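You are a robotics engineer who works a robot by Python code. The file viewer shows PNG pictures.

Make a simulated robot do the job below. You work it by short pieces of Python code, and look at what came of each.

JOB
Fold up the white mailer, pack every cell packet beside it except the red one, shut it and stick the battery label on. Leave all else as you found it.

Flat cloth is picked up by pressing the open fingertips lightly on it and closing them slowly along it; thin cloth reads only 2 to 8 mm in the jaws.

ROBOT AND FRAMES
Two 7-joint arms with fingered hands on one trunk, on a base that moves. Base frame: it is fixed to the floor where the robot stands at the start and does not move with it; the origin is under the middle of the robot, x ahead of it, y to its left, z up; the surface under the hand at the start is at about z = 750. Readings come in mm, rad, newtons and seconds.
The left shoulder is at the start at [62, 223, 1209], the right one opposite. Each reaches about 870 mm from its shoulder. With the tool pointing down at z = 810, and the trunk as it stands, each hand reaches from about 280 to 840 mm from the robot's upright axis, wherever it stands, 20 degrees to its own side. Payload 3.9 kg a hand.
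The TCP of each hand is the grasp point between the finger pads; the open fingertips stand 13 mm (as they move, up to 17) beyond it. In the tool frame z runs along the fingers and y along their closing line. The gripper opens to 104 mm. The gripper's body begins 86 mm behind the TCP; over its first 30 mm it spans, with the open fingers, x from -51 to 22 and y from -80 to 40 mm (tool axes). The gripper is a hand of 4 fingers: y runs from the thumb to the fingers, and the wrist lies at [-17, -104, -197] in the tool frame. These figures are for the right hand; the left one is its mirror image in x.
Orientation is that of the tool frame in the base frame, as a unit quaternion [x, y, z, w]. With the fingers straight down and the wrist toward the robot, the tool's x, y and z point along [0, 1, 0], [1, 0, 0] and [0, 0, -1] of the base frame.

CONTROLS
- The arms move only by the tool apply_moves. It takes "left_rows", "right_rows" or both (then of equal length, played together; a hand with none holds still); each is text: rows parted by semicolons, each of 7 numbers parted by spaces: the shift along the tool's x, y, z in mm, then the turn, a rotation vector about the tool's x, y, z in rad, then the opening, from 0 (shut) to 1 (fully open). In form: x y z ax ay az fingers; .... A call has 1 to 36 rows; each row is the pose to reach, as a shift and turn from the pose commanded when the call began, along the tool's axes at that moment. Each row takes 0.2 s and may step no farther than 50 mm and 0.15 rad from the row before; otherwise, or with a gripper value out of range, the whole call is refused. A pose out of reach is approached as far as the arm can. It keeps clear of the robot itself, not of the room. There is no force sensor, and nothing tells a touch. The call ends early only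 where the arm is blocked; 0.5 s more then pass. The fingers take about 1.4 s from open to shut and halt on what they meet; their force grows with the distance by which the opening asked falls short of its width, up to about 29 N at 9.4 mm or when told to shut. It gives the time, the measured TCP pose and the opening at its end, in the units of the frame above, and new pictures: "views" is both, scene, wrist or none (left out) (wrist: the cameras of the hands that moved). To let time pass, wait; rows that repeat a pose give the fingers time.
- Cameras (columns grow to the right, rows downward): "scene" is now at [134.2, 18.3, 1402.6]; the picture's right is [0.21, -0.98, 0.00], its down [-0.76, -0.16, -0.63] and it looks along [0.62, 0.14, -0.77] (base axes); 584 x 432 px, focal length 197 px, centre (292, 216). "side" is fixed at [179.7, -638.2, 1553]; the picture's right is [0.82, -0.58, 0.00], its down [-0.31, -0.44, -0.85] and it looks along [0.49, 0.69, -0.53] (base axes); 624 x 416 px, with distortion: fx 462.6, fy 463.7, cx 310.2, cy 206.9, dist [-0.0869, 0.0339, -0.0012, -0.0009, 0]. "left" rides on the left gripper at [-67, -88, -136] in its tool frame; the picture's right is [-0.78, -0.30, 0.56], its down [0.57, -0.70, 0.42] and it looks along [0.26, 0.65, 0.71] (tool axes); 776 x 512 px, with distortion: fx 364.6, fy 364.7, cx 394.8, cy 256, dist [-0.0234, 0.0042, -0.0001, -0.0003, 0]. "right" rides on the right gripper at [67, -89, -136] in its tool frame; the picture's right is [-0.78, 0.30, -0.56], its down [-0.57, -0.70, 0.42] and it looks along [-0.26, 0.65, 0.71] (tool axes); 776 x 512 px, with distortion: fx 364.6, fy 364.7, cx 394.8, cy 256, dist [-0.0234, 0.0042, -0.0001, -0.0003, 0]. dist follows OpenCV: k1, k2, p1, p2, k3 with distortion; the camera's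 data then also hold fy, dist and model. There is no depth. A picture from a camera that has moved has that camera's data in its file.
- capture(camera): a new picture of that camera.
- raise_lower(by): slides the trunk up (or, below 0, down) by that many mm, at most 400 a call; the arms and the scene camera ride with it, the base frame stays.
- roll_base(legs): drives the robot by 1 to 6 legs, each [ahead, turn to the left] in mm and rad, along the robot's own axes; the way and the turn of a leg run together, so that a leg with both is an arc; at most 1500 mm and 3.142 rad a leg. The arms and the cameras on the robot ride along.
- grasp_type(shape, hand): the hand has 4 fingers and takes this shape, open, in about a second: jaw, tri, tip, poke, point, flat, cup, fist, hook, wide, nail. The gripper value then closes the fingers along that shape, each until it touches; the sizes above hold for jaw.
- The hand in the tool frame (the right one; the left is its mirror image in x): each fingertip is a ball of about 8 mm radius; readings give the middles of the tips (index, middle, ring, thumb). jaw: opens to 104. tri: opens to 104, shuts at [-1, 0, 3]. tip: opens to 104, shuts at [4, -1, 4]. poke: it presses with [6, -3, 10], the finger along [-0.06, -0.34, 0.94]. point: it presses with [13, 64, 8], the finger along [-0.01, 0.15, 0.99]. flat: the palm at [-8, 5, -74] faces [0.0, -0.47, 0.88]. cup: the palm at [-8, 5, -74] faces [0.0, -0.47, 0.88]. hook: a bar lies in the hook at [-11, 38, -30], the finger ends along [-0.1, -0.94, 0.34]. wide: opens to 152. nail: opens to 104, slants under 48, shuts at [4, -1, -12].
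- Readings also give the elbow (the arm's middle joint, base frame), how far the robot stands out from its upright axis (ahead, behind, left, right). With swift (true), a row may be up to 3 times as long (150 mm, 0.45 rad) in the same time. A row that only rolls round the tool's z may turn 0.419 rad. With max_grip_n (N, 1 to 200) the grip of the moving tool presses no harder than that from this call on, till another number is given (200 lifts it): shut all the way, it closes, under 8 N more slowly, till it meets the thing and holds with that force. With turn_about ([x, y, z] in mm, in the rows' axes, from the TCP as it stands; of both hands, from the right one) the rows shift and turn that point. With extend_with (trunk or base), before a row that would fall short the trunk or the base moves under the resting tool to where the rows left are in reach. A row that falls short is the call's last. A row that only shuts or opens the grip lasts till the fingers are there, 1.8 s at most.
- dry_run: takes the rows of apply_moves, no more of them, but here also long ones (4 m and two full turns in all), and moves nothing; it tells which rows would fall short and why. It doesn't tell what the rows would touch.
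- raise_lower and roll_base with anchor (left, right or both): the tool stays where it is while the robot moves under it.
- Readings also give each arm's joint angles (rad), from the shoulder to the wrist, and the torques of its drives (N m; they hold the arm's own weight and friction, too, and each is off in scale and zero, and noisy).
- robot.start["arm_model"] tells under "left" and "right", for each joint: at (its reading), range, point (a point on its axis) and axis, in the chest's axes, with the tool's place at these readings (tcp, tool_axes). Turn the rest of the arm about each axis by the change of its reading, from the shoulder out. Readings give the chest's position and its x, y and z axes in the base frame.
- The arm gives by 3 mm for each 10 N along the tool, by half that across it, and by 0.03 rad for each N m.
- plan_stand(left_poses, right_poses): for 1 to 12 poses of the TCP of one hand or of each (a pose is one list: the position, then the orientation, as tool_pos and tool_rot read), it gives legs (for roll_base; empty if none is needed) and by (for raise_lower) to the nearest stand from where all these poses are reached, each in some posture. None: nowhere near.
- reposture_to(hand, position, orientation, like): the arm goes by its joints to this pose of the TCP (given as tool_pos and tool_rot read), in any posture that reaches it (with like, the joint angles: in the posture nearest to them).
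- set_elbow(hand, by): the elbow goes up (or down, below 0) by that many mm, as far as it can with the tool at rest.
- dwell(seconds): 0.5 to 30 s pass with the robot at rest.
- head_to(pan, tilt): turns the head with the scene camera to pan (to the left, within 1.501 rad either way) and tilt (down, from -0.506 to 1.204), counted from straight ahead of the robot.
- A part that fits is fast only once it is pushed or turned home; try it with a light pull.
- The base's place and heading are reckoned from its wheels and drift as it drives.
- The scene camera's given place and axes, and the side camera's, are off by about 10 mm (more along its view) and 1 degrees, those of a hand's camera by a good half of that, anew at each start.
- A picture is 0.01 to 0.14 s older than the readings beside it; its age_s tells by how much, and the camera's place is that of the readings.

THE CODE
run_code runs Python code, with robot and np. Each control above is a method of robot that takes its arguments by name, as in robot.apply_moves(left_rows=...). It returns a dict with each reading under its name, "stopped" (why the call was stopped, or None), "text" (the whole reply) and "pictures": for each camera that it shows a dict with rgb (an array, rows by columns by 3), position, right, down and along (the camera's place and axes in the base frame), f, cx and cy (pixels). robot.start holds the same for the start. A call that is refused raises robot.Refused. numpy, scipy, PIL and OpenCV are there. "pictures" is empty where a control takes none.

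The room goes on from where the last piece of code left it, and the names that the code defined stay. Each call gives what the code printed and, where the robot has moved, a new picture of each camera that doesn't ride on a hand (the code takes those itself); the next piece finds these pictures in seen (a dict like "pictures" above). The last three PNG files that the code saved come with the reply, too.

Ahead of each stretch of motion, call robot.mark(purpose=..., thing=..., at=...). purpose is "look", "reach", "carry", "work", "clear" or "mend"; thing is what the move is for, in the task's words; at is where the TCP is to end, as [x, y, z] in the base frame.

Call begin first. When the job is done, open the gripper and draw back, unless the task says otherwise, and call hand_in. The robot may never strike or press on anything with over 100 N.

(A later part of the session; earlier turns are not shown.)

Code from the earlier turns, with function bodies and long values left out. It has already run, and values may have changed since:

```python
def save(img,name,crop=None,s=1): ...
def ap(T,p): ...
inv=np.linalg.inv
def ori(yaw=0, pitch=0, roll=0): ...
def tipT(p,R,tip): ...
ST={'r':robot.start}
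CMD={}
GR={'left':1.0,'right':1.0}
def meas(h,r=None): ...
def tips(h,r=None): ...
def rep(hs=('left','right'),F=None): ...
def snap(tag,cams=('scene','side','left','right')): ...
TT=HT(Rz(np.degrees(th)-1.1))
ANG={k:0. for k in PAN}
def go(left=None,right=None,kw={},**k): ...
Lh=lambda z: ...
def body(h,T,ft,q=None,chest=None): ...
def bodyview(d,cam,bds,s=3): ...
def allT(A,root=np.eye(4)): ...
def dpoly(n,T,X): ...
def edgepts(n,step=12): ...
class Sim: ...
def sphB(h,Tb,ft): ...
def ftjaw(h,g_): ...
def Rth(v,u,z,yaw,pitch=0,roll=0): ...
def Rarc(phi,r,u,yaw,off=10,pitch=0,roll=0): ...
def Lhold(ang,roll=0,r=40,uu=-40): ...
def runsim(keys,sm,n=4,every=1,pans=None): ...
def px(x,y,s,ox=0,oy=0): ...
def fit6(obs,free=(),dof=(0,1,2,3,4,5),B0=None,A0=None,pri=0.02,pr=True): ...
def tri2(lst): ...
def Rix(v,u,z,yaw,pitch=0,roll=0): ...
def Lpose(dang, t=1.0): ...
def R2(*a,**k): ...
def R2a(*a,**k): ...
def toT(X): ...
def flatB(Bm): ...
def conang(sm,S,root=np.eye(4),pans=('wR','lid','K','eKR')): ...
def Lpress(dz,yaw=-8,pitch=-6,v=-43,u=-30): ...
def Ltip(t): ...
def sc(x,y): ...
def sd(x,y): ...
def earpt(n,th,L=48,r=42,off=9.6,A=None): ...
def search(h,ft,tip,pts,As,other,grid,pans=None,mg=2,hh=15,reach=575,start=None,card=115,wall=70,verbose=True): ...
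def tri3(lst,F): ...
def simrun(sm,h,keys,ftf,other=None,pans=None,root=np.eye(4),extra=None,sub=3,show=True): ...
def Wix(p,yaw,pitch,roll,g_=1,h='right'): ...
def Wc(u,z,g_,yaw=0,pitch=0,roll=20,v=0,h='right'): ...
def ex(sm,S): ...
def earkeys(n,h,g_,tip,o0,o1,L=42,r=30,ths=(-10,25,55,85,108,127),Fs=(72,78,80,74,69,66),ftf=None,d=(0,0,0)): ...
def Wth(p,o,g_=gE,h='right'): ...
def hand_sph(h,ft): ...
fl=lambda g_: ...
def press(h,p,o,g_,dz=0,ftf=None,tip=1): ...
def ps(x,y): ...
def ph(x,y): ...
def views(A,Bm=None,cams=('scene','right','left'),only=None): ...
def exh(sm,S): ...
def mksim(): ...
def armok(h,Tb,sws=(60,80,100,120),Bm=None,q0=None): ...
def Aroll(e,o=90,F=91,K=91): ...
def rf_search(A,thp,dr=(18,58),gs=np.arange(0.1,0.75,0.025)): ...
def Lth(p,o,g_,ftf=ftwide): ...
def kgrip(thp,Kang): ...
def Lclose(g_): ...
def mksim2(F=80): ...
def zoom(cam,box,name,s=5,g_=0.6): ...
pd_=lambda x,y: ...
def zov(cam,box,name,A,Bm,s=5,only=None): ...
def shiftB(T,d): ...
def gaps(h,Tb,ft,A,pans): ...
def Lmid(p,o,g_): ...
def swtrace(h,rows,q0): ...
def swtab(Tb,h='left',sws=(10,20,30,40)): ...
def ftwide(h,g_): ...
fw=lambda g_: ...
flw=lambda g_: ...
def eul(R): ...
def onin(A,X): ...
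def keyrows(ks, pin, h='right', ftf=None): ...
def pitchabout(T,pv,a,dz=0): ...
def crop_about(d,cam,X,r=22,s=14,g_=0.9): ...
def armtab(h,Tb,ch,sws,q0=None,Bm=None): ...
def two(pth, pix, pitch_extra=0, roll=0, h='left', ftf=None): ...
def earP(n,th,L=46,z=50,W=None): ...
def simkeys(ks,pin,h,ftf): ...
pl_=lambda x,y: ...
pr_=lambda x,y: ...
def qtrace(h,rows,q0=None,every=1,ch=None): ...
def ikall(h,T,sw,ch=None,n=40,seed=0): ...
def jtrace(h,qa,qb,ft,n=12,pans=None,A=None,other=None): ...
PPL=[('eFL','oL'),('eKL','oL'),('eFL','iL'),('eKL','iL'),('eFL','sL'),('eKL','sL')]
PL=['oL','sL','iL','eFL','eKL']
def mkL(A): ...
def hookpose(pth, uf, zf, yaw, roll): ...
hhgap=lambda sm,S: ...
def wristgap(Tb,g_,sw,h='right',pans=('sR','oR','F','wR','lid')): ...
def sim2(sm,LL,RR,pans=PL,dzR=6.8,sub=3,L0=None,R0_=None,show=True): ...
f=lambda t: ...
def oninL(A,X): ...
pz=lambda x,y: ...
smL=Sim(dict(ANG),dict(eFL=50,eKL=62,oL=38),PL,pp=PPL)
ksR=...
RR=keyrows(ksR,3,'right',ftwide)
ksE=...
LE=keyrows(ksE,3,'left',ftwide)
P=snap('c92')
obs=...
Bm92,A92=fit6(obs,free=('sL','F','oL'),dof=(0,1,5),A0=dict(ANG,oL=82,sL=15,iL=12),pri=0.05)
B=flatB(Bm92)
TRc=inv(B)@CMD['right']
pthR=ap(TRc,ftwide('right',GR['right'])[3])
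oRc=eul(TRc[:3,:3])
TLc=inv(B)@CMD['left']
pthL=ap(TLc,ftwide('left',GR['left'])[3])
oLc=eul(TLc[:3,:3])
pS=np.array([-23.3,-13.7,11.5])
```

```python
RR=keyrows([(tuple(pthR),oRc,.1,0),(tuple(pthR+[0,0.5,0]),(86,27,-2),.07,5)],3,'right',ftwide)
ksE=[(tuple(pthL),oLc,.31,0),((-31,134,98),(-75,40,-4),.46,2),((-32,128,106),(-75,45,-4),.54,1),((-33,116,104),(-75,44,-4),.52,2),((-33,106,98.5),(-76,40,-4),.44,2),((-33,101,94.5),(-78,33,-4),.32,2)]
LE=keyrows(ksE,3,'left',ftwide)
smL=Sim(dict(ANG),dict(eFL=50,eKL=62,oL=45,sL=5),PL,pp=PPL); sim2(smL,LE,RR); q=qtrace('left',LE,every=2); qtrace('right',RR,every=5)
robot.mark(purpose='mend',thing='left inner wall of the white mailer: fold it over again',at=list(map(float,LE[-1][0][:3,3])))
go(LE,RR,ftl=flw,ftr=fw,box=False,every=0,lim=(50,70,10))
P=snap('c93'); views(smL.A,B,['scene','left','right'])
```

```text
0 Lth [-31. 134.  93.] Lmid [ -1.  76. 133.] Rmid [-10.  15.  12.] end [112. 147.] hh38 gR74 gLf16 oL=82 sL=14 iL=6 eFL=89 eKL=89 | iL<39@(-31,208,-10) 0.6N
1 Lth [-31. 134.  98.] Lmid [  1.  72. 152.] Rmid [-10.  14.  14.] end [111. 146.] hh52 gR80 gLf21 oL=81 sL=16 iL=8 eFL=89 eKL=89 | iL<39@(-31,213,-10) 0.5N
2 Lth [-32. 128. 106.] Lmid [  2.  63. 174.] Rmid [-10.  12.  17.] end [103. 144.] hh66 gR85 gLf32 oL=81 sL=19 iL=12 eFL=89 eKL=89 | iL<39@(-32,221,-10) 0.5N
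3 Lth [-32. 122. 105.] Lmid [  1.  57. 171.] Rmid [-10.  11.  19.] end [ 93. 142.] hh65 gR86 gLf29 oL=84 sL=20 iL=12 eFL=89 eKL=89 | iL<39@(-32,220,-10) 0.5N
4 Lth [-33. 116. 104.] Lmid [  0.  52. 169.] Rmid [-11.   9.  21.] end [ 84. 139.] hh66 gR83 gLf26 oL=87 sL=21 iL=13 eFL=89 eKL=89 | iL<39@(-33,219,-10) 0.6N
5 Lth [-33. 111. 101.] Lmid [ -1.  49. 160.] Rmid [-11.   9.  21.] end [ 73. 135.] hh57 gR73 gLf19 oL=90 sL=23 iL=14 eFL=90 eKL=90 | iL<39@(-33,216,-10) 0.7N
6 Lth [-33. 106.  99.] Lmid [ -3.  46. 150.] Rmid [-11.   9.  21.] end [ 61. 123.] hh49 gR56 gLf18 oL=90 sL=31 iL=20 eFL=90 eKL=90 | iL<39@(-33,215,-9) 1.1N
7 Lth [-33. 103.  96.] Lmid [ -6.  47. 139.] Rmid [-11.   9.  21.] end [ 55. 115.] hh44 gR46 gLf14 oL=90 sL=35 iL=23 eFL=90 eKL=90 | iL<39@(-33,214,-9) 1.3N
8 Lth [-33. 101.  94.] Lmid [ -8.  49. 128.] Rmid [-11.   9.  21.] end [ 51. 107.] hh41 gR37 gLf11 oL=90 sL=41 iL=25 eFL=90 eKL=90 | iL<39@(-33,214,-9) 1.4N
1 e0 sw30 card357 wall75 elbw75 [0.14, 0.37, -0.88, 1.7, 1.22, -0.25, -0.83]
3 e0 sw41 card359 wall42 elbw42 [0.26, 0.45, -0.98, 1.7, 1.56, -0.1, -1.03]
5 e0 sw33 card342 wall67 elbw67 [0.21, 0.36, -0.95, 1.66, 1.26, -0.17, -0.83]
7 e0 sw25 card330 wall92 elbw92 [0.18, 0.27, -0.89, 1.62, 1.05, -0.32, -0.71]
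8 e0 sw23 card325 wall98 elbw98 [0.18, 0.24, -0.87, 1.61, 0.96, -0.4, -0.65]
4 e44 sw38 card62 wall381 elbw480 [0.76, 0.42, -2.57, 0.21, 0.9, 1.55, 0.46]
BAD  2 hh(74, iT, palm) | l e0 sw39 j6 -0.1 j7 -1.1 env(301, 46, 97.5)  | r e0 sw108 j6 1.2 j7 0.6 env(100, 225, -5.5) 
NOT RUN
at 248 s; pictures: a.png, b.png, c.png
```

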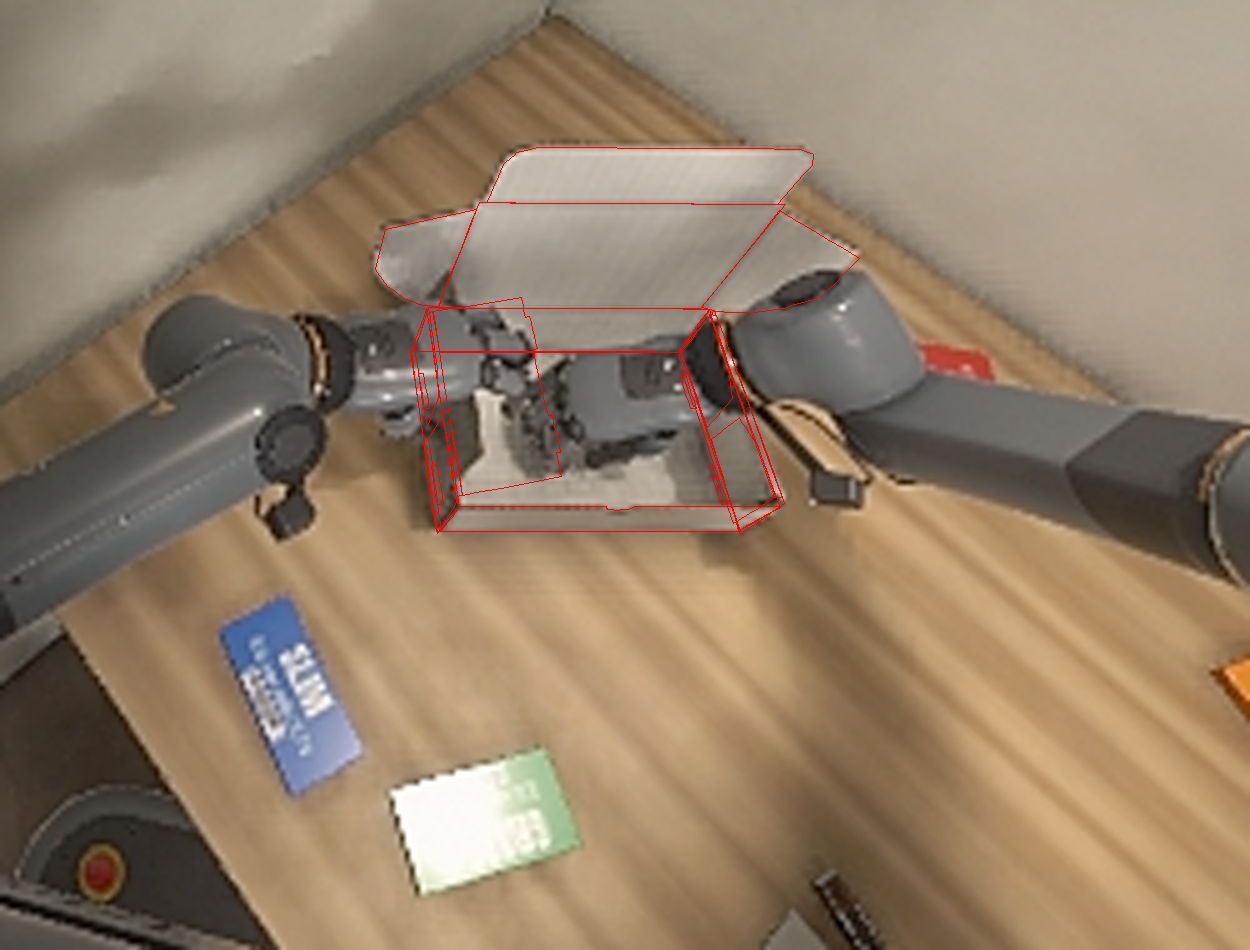

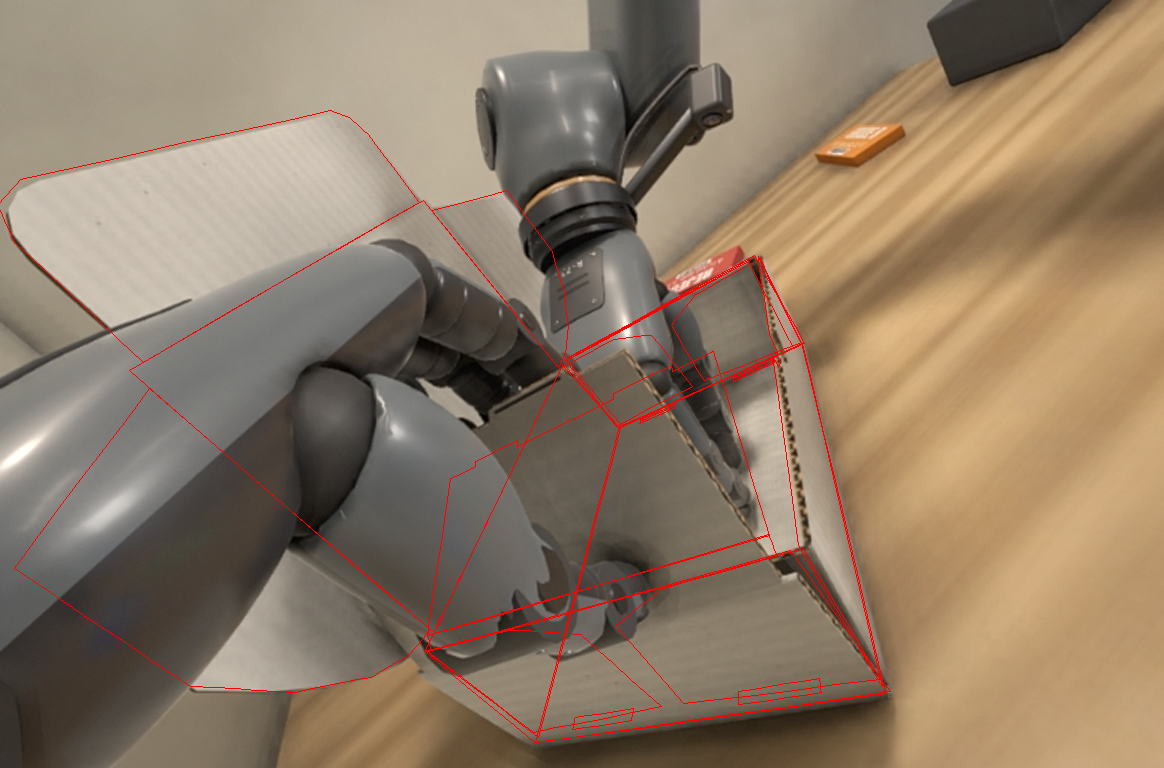

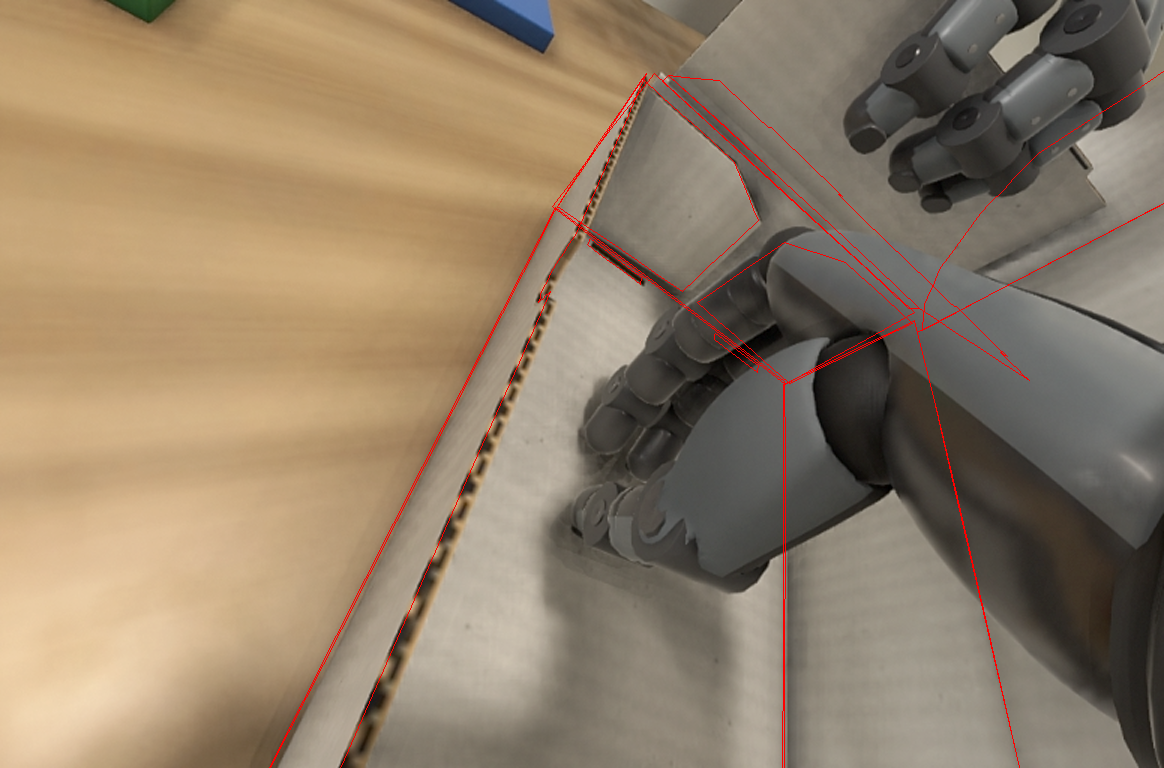

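```python
RR=keyrows([(tuple(pthR),oRc,.1,0),(tuple(pthR+[0,0.5,0]),(82,22,-2),.05,4)],3,'right',ftwide)
ksE=[(tuple(pthL),oLc,.31,0),((-31,134,97),(-72,32,-4),.50,2),((-32,128,105),(-70,35,-4),.62,1),((-33,116,104),(-70,35,-4),.60,2),((-33,106,98.5),(-72,34,-4),.48,2),((-33,101,94.5),(-76,31,-4),.33,2)]
LE=keyrows(ksE,3,'left',ftwide)
smL=Sim(dict(ANG),dict(eFL=50,eKL=62,oL=45,sL=5),PL,pp=PPL); sim2(smL,LE,RR); q=qtrace('left',LE,every=2); qtrace('right',RR,every=2)
go(LE,RR,ftl=flw,ftr=fw,box=False,every=0,lim=(50,75,10))
P=snap('c93'); views(smL.A,B,['scene','left','right'])
```

```text
0 Lth [-31. 134.  93.] Lmid [  2.  71. 130.] Rmid [-9. 14. 12.] end [112. 147.] hh33 gR75 gLf20 oL=82 sL=14 iL=6 eFL=89 eKL=89 | iL<39@(-31,208,-10) 0.6N
1 Lth [-31. 134.  97.] Lmid [  7.  62. 144.] Rmid [-9. 11. 14.] end [111. 146.] hh39 gR82 gLf28 oL=81 sL=16 iL=8 eFL=89 eKL=89 | iL<39@(-31,212,-10) 0.5N
2 Lth [-32. 128. 105.] Lmid [ 14.  46. 167.] Rmid [-9.  9. 16.] end [102. 144.] hh50 gR88 gLf41 oL=81 sL=19 iL=11 eFL=89 eKL=89 | iL<39@(-32,220,-10) 0.5N
3 Lth [-32. 122. 104.] Lmid [ 13.  41. 165.] Rmid [-9.  7. 18.] end [ 93. 142.] hh51 gR90 gLf37 oL=84 sL=20 iL=12 eFL=89 eKL=89 | iL<39@(-32,219,-10) 0.5N
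4 Lth [-33. 116. 104.] Lmid [ 12.  37. 164.] Rmid [-9.  7. 18.] end [ 84. 139.] hh47 gR80 gLf33 oL=87 sL=21 iL=13 eFL=89 eKL=89 | iL<39@(-33,219,-10) 0.6N
5 Lth [-33. 111. 101.] Lmid [  8.  37. 155.] Rmid [-9.  7. 18.] end [ 73. 135.] hh41 gR68 gLf22 oL=90 sL=23 iL=14 eFL=90 eKL=90 | iL<39@(-33,216,-10) 0.7N
6 Lth [-33. 106.  98.] Lmid [  4.  38. 147.] Rmid [-9.  7. 18.] end [ 61. 123.] hh36 gR52 gLf17 oL=90 sL=31 iL=20 eFL=90 eKL=90 | iL<39@(-33,215,-9) 1.1N
7 Lth [-33. 104.  97.] Lmid [ -1.  43. 137.] Rmid [-9.  7. 18.] end [ 55. 115.] hh33 gR43 gLf13 oL=90 sL=35 iL=23 eFL=90 eKL=90 | iL<39@(-33,214,-9) 1.3N
8 Lth [-33. 101.  94.] Lmid [ -6.  47. 127.] Rmid [-9.  7. 18.] end [ 51. 107.] hh32 gR35 gLf10 oL=90 sL=41 iL=25 eFL=90 eKL=90 | iL<39@(-33,214,-9) 1.4N
1 e0 sw13 card327 wall130 elbw130 [0.04, 0.19, -0.78, 1.69, 0.75, -0.46, -0.55]
3 e0 sw9 card313 wall146 elbw147 [0.02, 0.14, -0.77, 1.68, 0.7, -0.42, -0.55]
5 e0 sw9 card308 wall145 elbw145 [0.04, 0.13, -0.78, 1.65, 0.72, -0.41, -0.56]
7 e0 sw13 card311 wall130 elbw130 [0.1, 0.16, -0.81, 1.62, 0.78, -0.43, -0.58]
8 e0 sw16 card315 wall120 elbw120 [0.13, 0.18, -0.83, 1.61, 0.82, -0.45, -0.59]
1 e0 sw113 card122 wall378 elbw535 [0.79, 0.78, -1.84, 0.8, -0.11, 1.0, 0.67]
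3 e0 sw101 card81 wall399 elbw520 [0.71, 0.65, -1.81, 0.51, 0.03, 1.25, 0.57]
DRY 9 ['every row is in reach']
left wide w 67.7 tcp [-23.3  73.5 113.9] err [ 1.5 -0.6 -0.4] 0.003 sw 19 clr 313 109 q [0.155, 0.208, -0.866, 1.604, 0.799, -0.426, -0.522]
   tips [[-24.3, 38.1, 129.9], [-2.9, 39.8, 131.3], [18.3, 48.1, 132.5], [-32.0, 100.6, 92.4]]
right wide w 8.5 tcp [-19.5  -4.   16.9] err [3.1 1.5 6.4] 0.005 sw 105 clr 90 396 q [0.716, 0.688, -1.791, 0.581, 0.014, 1.23, 0.579]
   tips [[-25.4, 8.5, 17.0], [-6.9, 6.1, 17.8], [12.0, 2.3, 22.8], [-21.7, -10.6, 13.1]]
at 250 s; pictures: scene, side, a.png, b.png, c.png
```

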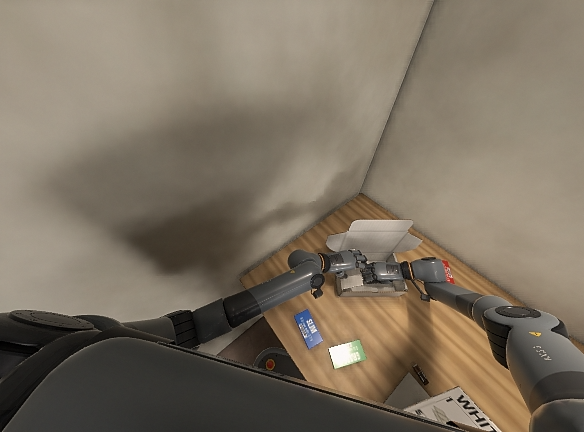

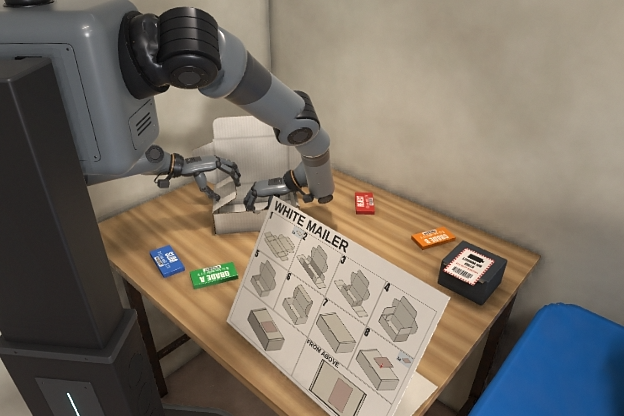

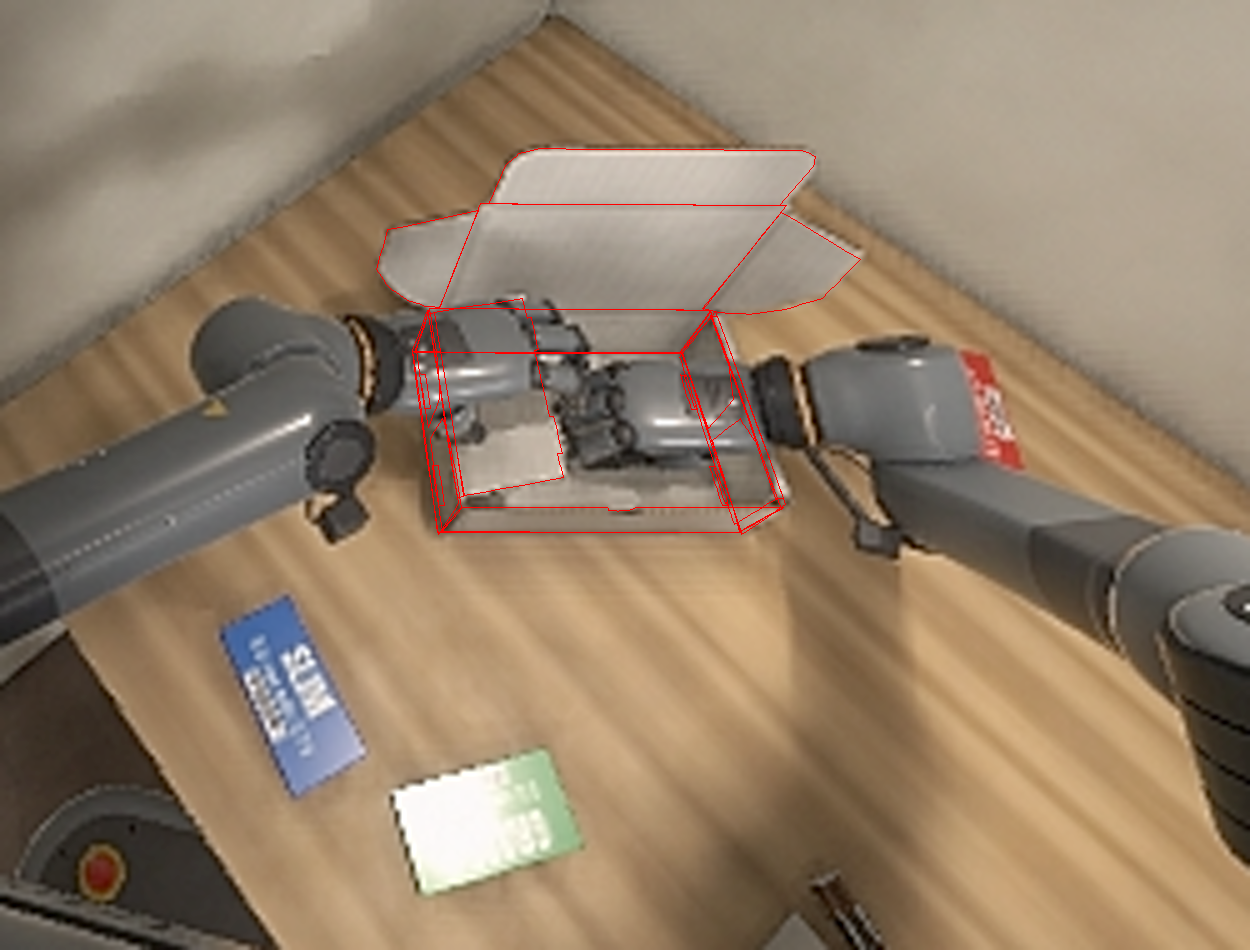

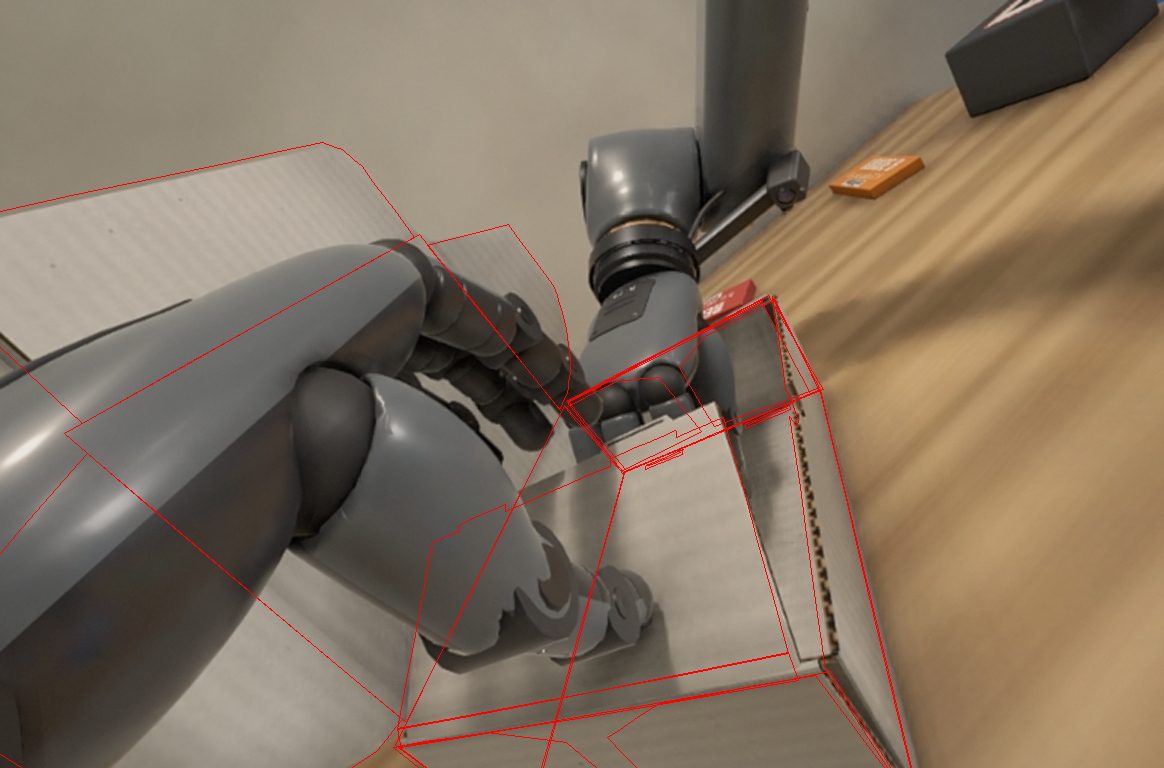

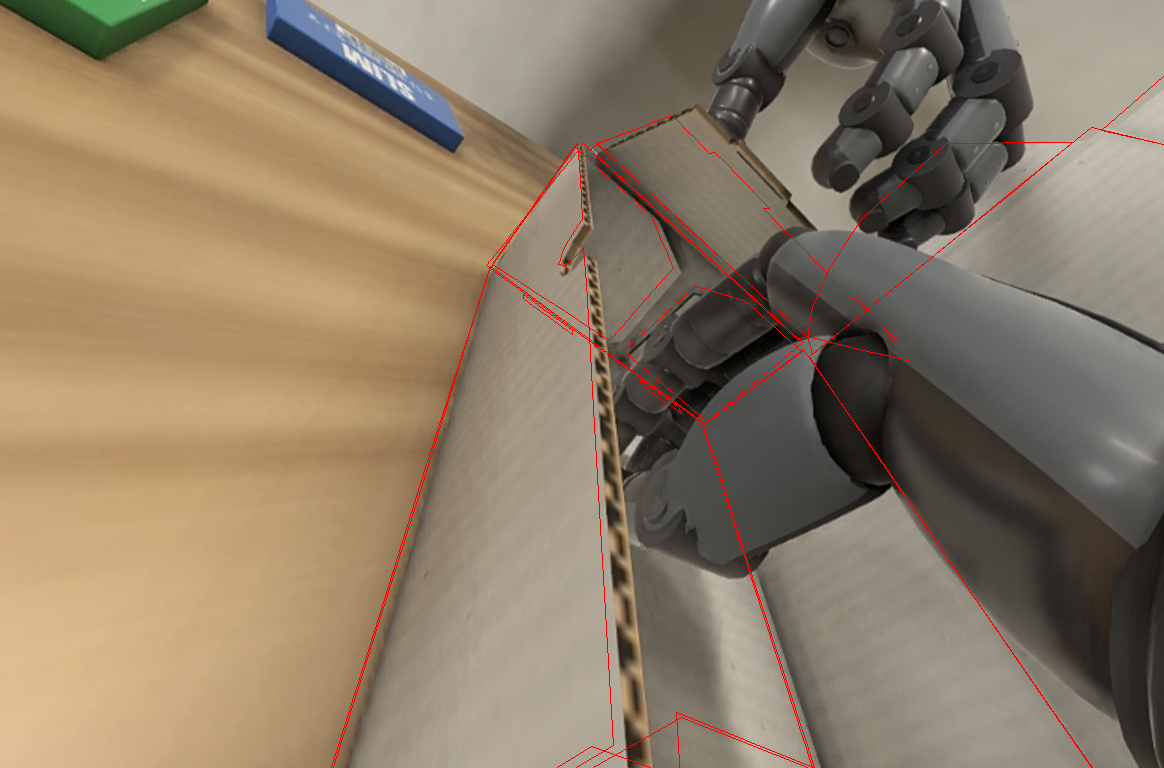

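```python
r=robot.capture(camera='left'); print({k:v for k,v in r.items() if k not in ('pictures','text')}); print(r['text'][:600])
print(ST['r']['left_fingertips'],ftwide('left',.33).round(1).tolist())
obs=[(P,'left','iL',(-70,265.5),ph(716,404)),(P,'left','oL',(-77,190),ph(826,672)),(P,'left','oL',(77,190),ph(400,746)),(P,'left','F',(-146,116),ph(834,655)),(P,'left','F',(-146,-116),ph(772,297)),(P,'left','floor',(-76,-118),ph(823,388)),
 (P,'right','iL',(-70,265.5),ph(694,106)),(P,'right','F',(-146,116),ph(581,147)),(P,'right','floor',(-76,118),ph(490,266)),
 (P,'scene','floor',(-76,118),ps(440,532)),(P,'scene','F',(-146,-116),ps(788,502))]
Bm93,A93=fit6(obs,free=('sL','F','oL'),dof=(0,1,5),A0=dict(smL.A,sL=38,iL=26),pri=0.05)
print(oninL(A93,ap(inv(Bm93),tips('left'))))
im=bodyview(P,'left',[body('left',meas('left'),np.array(ST['r']['left_fingertips']))],s=1.5); save(im,'a.png')
```

```text
{'stopped': None, 'taken': ''}
taken
[[-10.5, 37.1, 4.4], [10.5, 41.6, 3.7], [32.9, 40.5, -0.3], [-0.4, -35.5, 3.9]] [[-9.4, 32.6, 4.0], [11.0, 33.1, 4.0], [32.4, 33.1, 0.0], [-0.0, -34.3, 2.5]]
pose [-0.  -2.9  0.   0.   0.   0.5] {'sL': 36.8, 'F': 86.8, 'oL': 88.8} res [-0.5  0.8 -5.1 -2.4 -3.4  0.1 -2.9  1.  -0.5 -1.3 -2.9 -0.8 -7.2 -4.9 -4.5 -2.8 -3.1  1.1  0.4  0.4 -0.1  0.9]
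[[-23.9, 90.0, 9.4], [-2.5, 89.4, 11.3], [18.7, 82.8, 16.3], [-31.1, 17.2, 6.1]]
at 250 s; pictures: a.png
```

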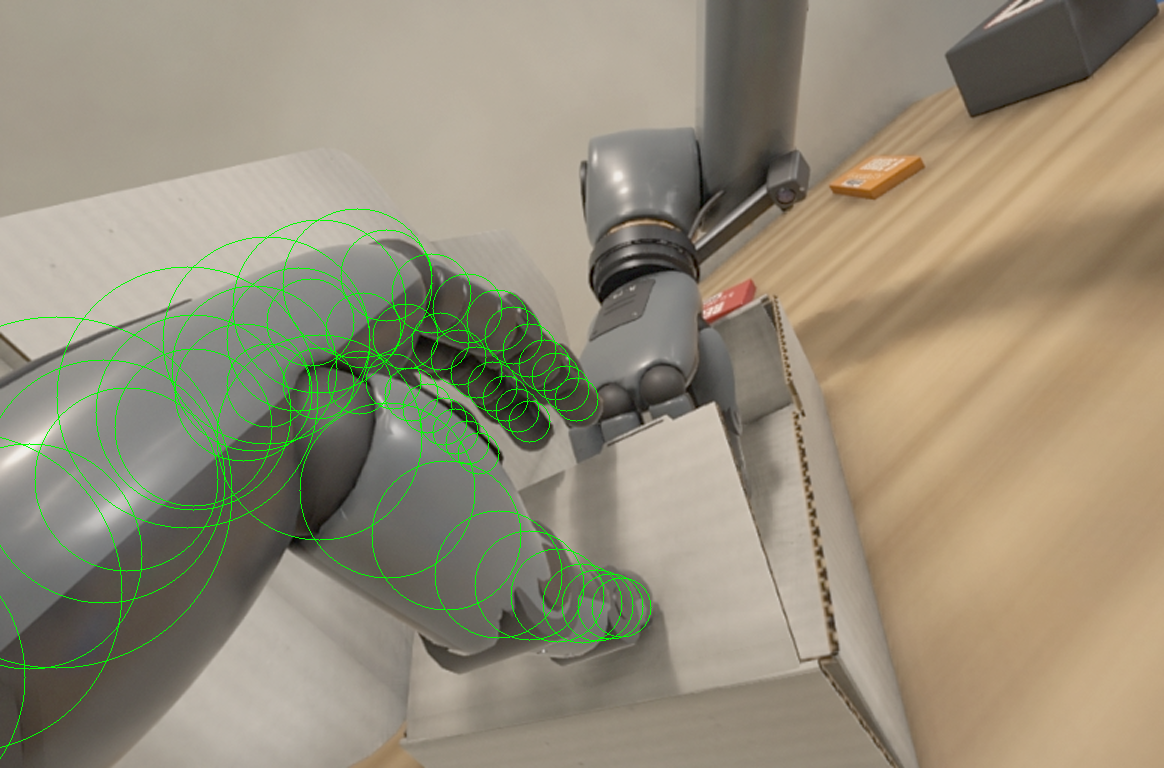

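```python
B=flatB(Bm93); ANG.update(F=86.8,oL=89,sL=37,iL=26,eFL=90,eKL=90)
TLc=inv(B)@CMD['left']; pthL=ap(TLc,ftwide('left',GR['left'])[3]); oLc=eul(TLc[:3,:3]); print(pthL,oLc)
ksE=[(tuple(pthL),oLc,.33,0),((-32,102.5,93.5),(-78,35,-4),.20,2),((-32,101,92),(-80,32,-4),.085,2),((-32,100.5,91.5),(-81,27,-4),.085,1),((-32,100,91),(-82,20,-4),.085,2)]
LE=keyrows(ksE,3,'left',ftwide)
smL=Sim(dict(ANG),dict(eFL=50,eKL=62,oL=50,sL=8),PL,pp=PPL); sim2(smL,LE,[(CMD['right'],GR['right'])]); q=qtrace('left',LE,every=2)
robot.mark(purpose='work',thing='left inner wall of the white mailer: roll it over the ears',at=list(map(float,LE[-1][0][:3,3])))
go(LE,None,ftl=flw,ftr=fw,box=False,every=0,lim=(50,65,10))
P=snap('c94'); views(smL.A,B,['scene','left','right']); print(oninL(smL.A,ap(inv(B),tips('left'))))
```

```text
[-32.1 104.2  94.5] (np.float64(-76.5), np.float64(31.0), np.float64(-4.0))
0 Lth [-32. 103.  94.] Lmid [ -8.  58. 123.] Rmid [-9. 10. 18.] end [ 51. 109.] hh39 gR34 gLf6 oL=90 sL=40 iL=24 eFL=90 eKL=90 | iL<39@(-32,212,-9) 1.6N
1 Lth [-32. 103.  93.] Lmid [-11.  66. 119.] Rmid [-9. 10. 18.] end [ 50. 106.] hh44 gR32 gLf8 oL=90 sL=41 iL=25 eFL=90 eKL=90 | iL<39@(-32,212,-9) 1.6N
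2 Lth [-32. 102.  93.] Lmid [-14.  72. 112.] Rmid [-9. 10. 18.] end [ 49. 103.] hh47 gR29 gLf7 oL=90 sL=44 iL=25 eFL=90 eKL=90 | iL<39@(-32,212,-9) 1.6N
3 Lth [-32. 101.  92.] Lmid [-16.  77. 106.] Rmid [-9. 10. 18.] end [ 48. 100.] hh50 gR27 gLf6 oL=90 sL=46 iL=26 eFL=90 eKL=90 | iL<39@(-32,212,-9) 1.7N
4 Lth [-32. 100.  92.] Lmid [-16.  75. 103.] Rmid [-9. 10. 18.] end [47. 98.] hh48 gR25 gLf4 oL=90 sL=47 iL=27 eFL=90 eKL=90 | iL<39@(-32,212,-9) 1.7N
5 Lth [-32. 100.  91.] Lmid [-16.  74. 101.] Rmid [-9. 10. 18.] end [47. 97.] hh46 gR25 gLf3 oL=90 sL=48 iL=27 eFL=90 eKL=90 | iL<39@(-32,212,-9) 1.7N
6 Lth [-32. 100.  91.] Lmid [-17.  73.  99.] Rmid [-9. 10. 18.] end [46. 96.] hh44 gR24 gLf1 oL=90 sL=48 iL=27 eFL=90 eKL=90 | iL<39@(-32,212,-9) 1.7N
1 e0 sw29 card329 wall79 elbw79 [0.21, 0.31, -0.94, 1.61, 1.03, -0.29, -0.65]
3 e0 sw31 card332 wall74 elbw74 [0.23, 0.32, -0.94, 1.6, 1.03, -0.35, -0.63]
5 e0 sw26 card319 wall87 elbw87 [0.24, 0.25, -0.91, 1.59, 0.82, -0.55, -0.48]
6 e0 sw25 card313 wall89 elbw89 [0.26, 0.23, -0.91, 1.58, 0.76, -0.62, -0.43]
DRY 7 ['every row is in reach']
left wide w 13.2 tcp [-30.6  87.2  99.9] err [-1.1  0.6  0.9] 0.008 sw 25 clr 311 90 q [0.253, 0.234, -0.916, 1.587, 0.752, -0.606, -0.417]
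   tips [[-36.5, 73.8, 102.4], [-17.1, 74.7, 101.3], [1.7, 77.6, 101.9], [-32.5, 98.5, 93.9]]
[[-36.5, 44.5, 13.6], [-17.1, 43.4, 12.7], [1.7, 40.8, 14.0], [-32.5, 18.5, 11.6]]
at 252 s; pictures: scene, side, a.png, b.png, c.png
```

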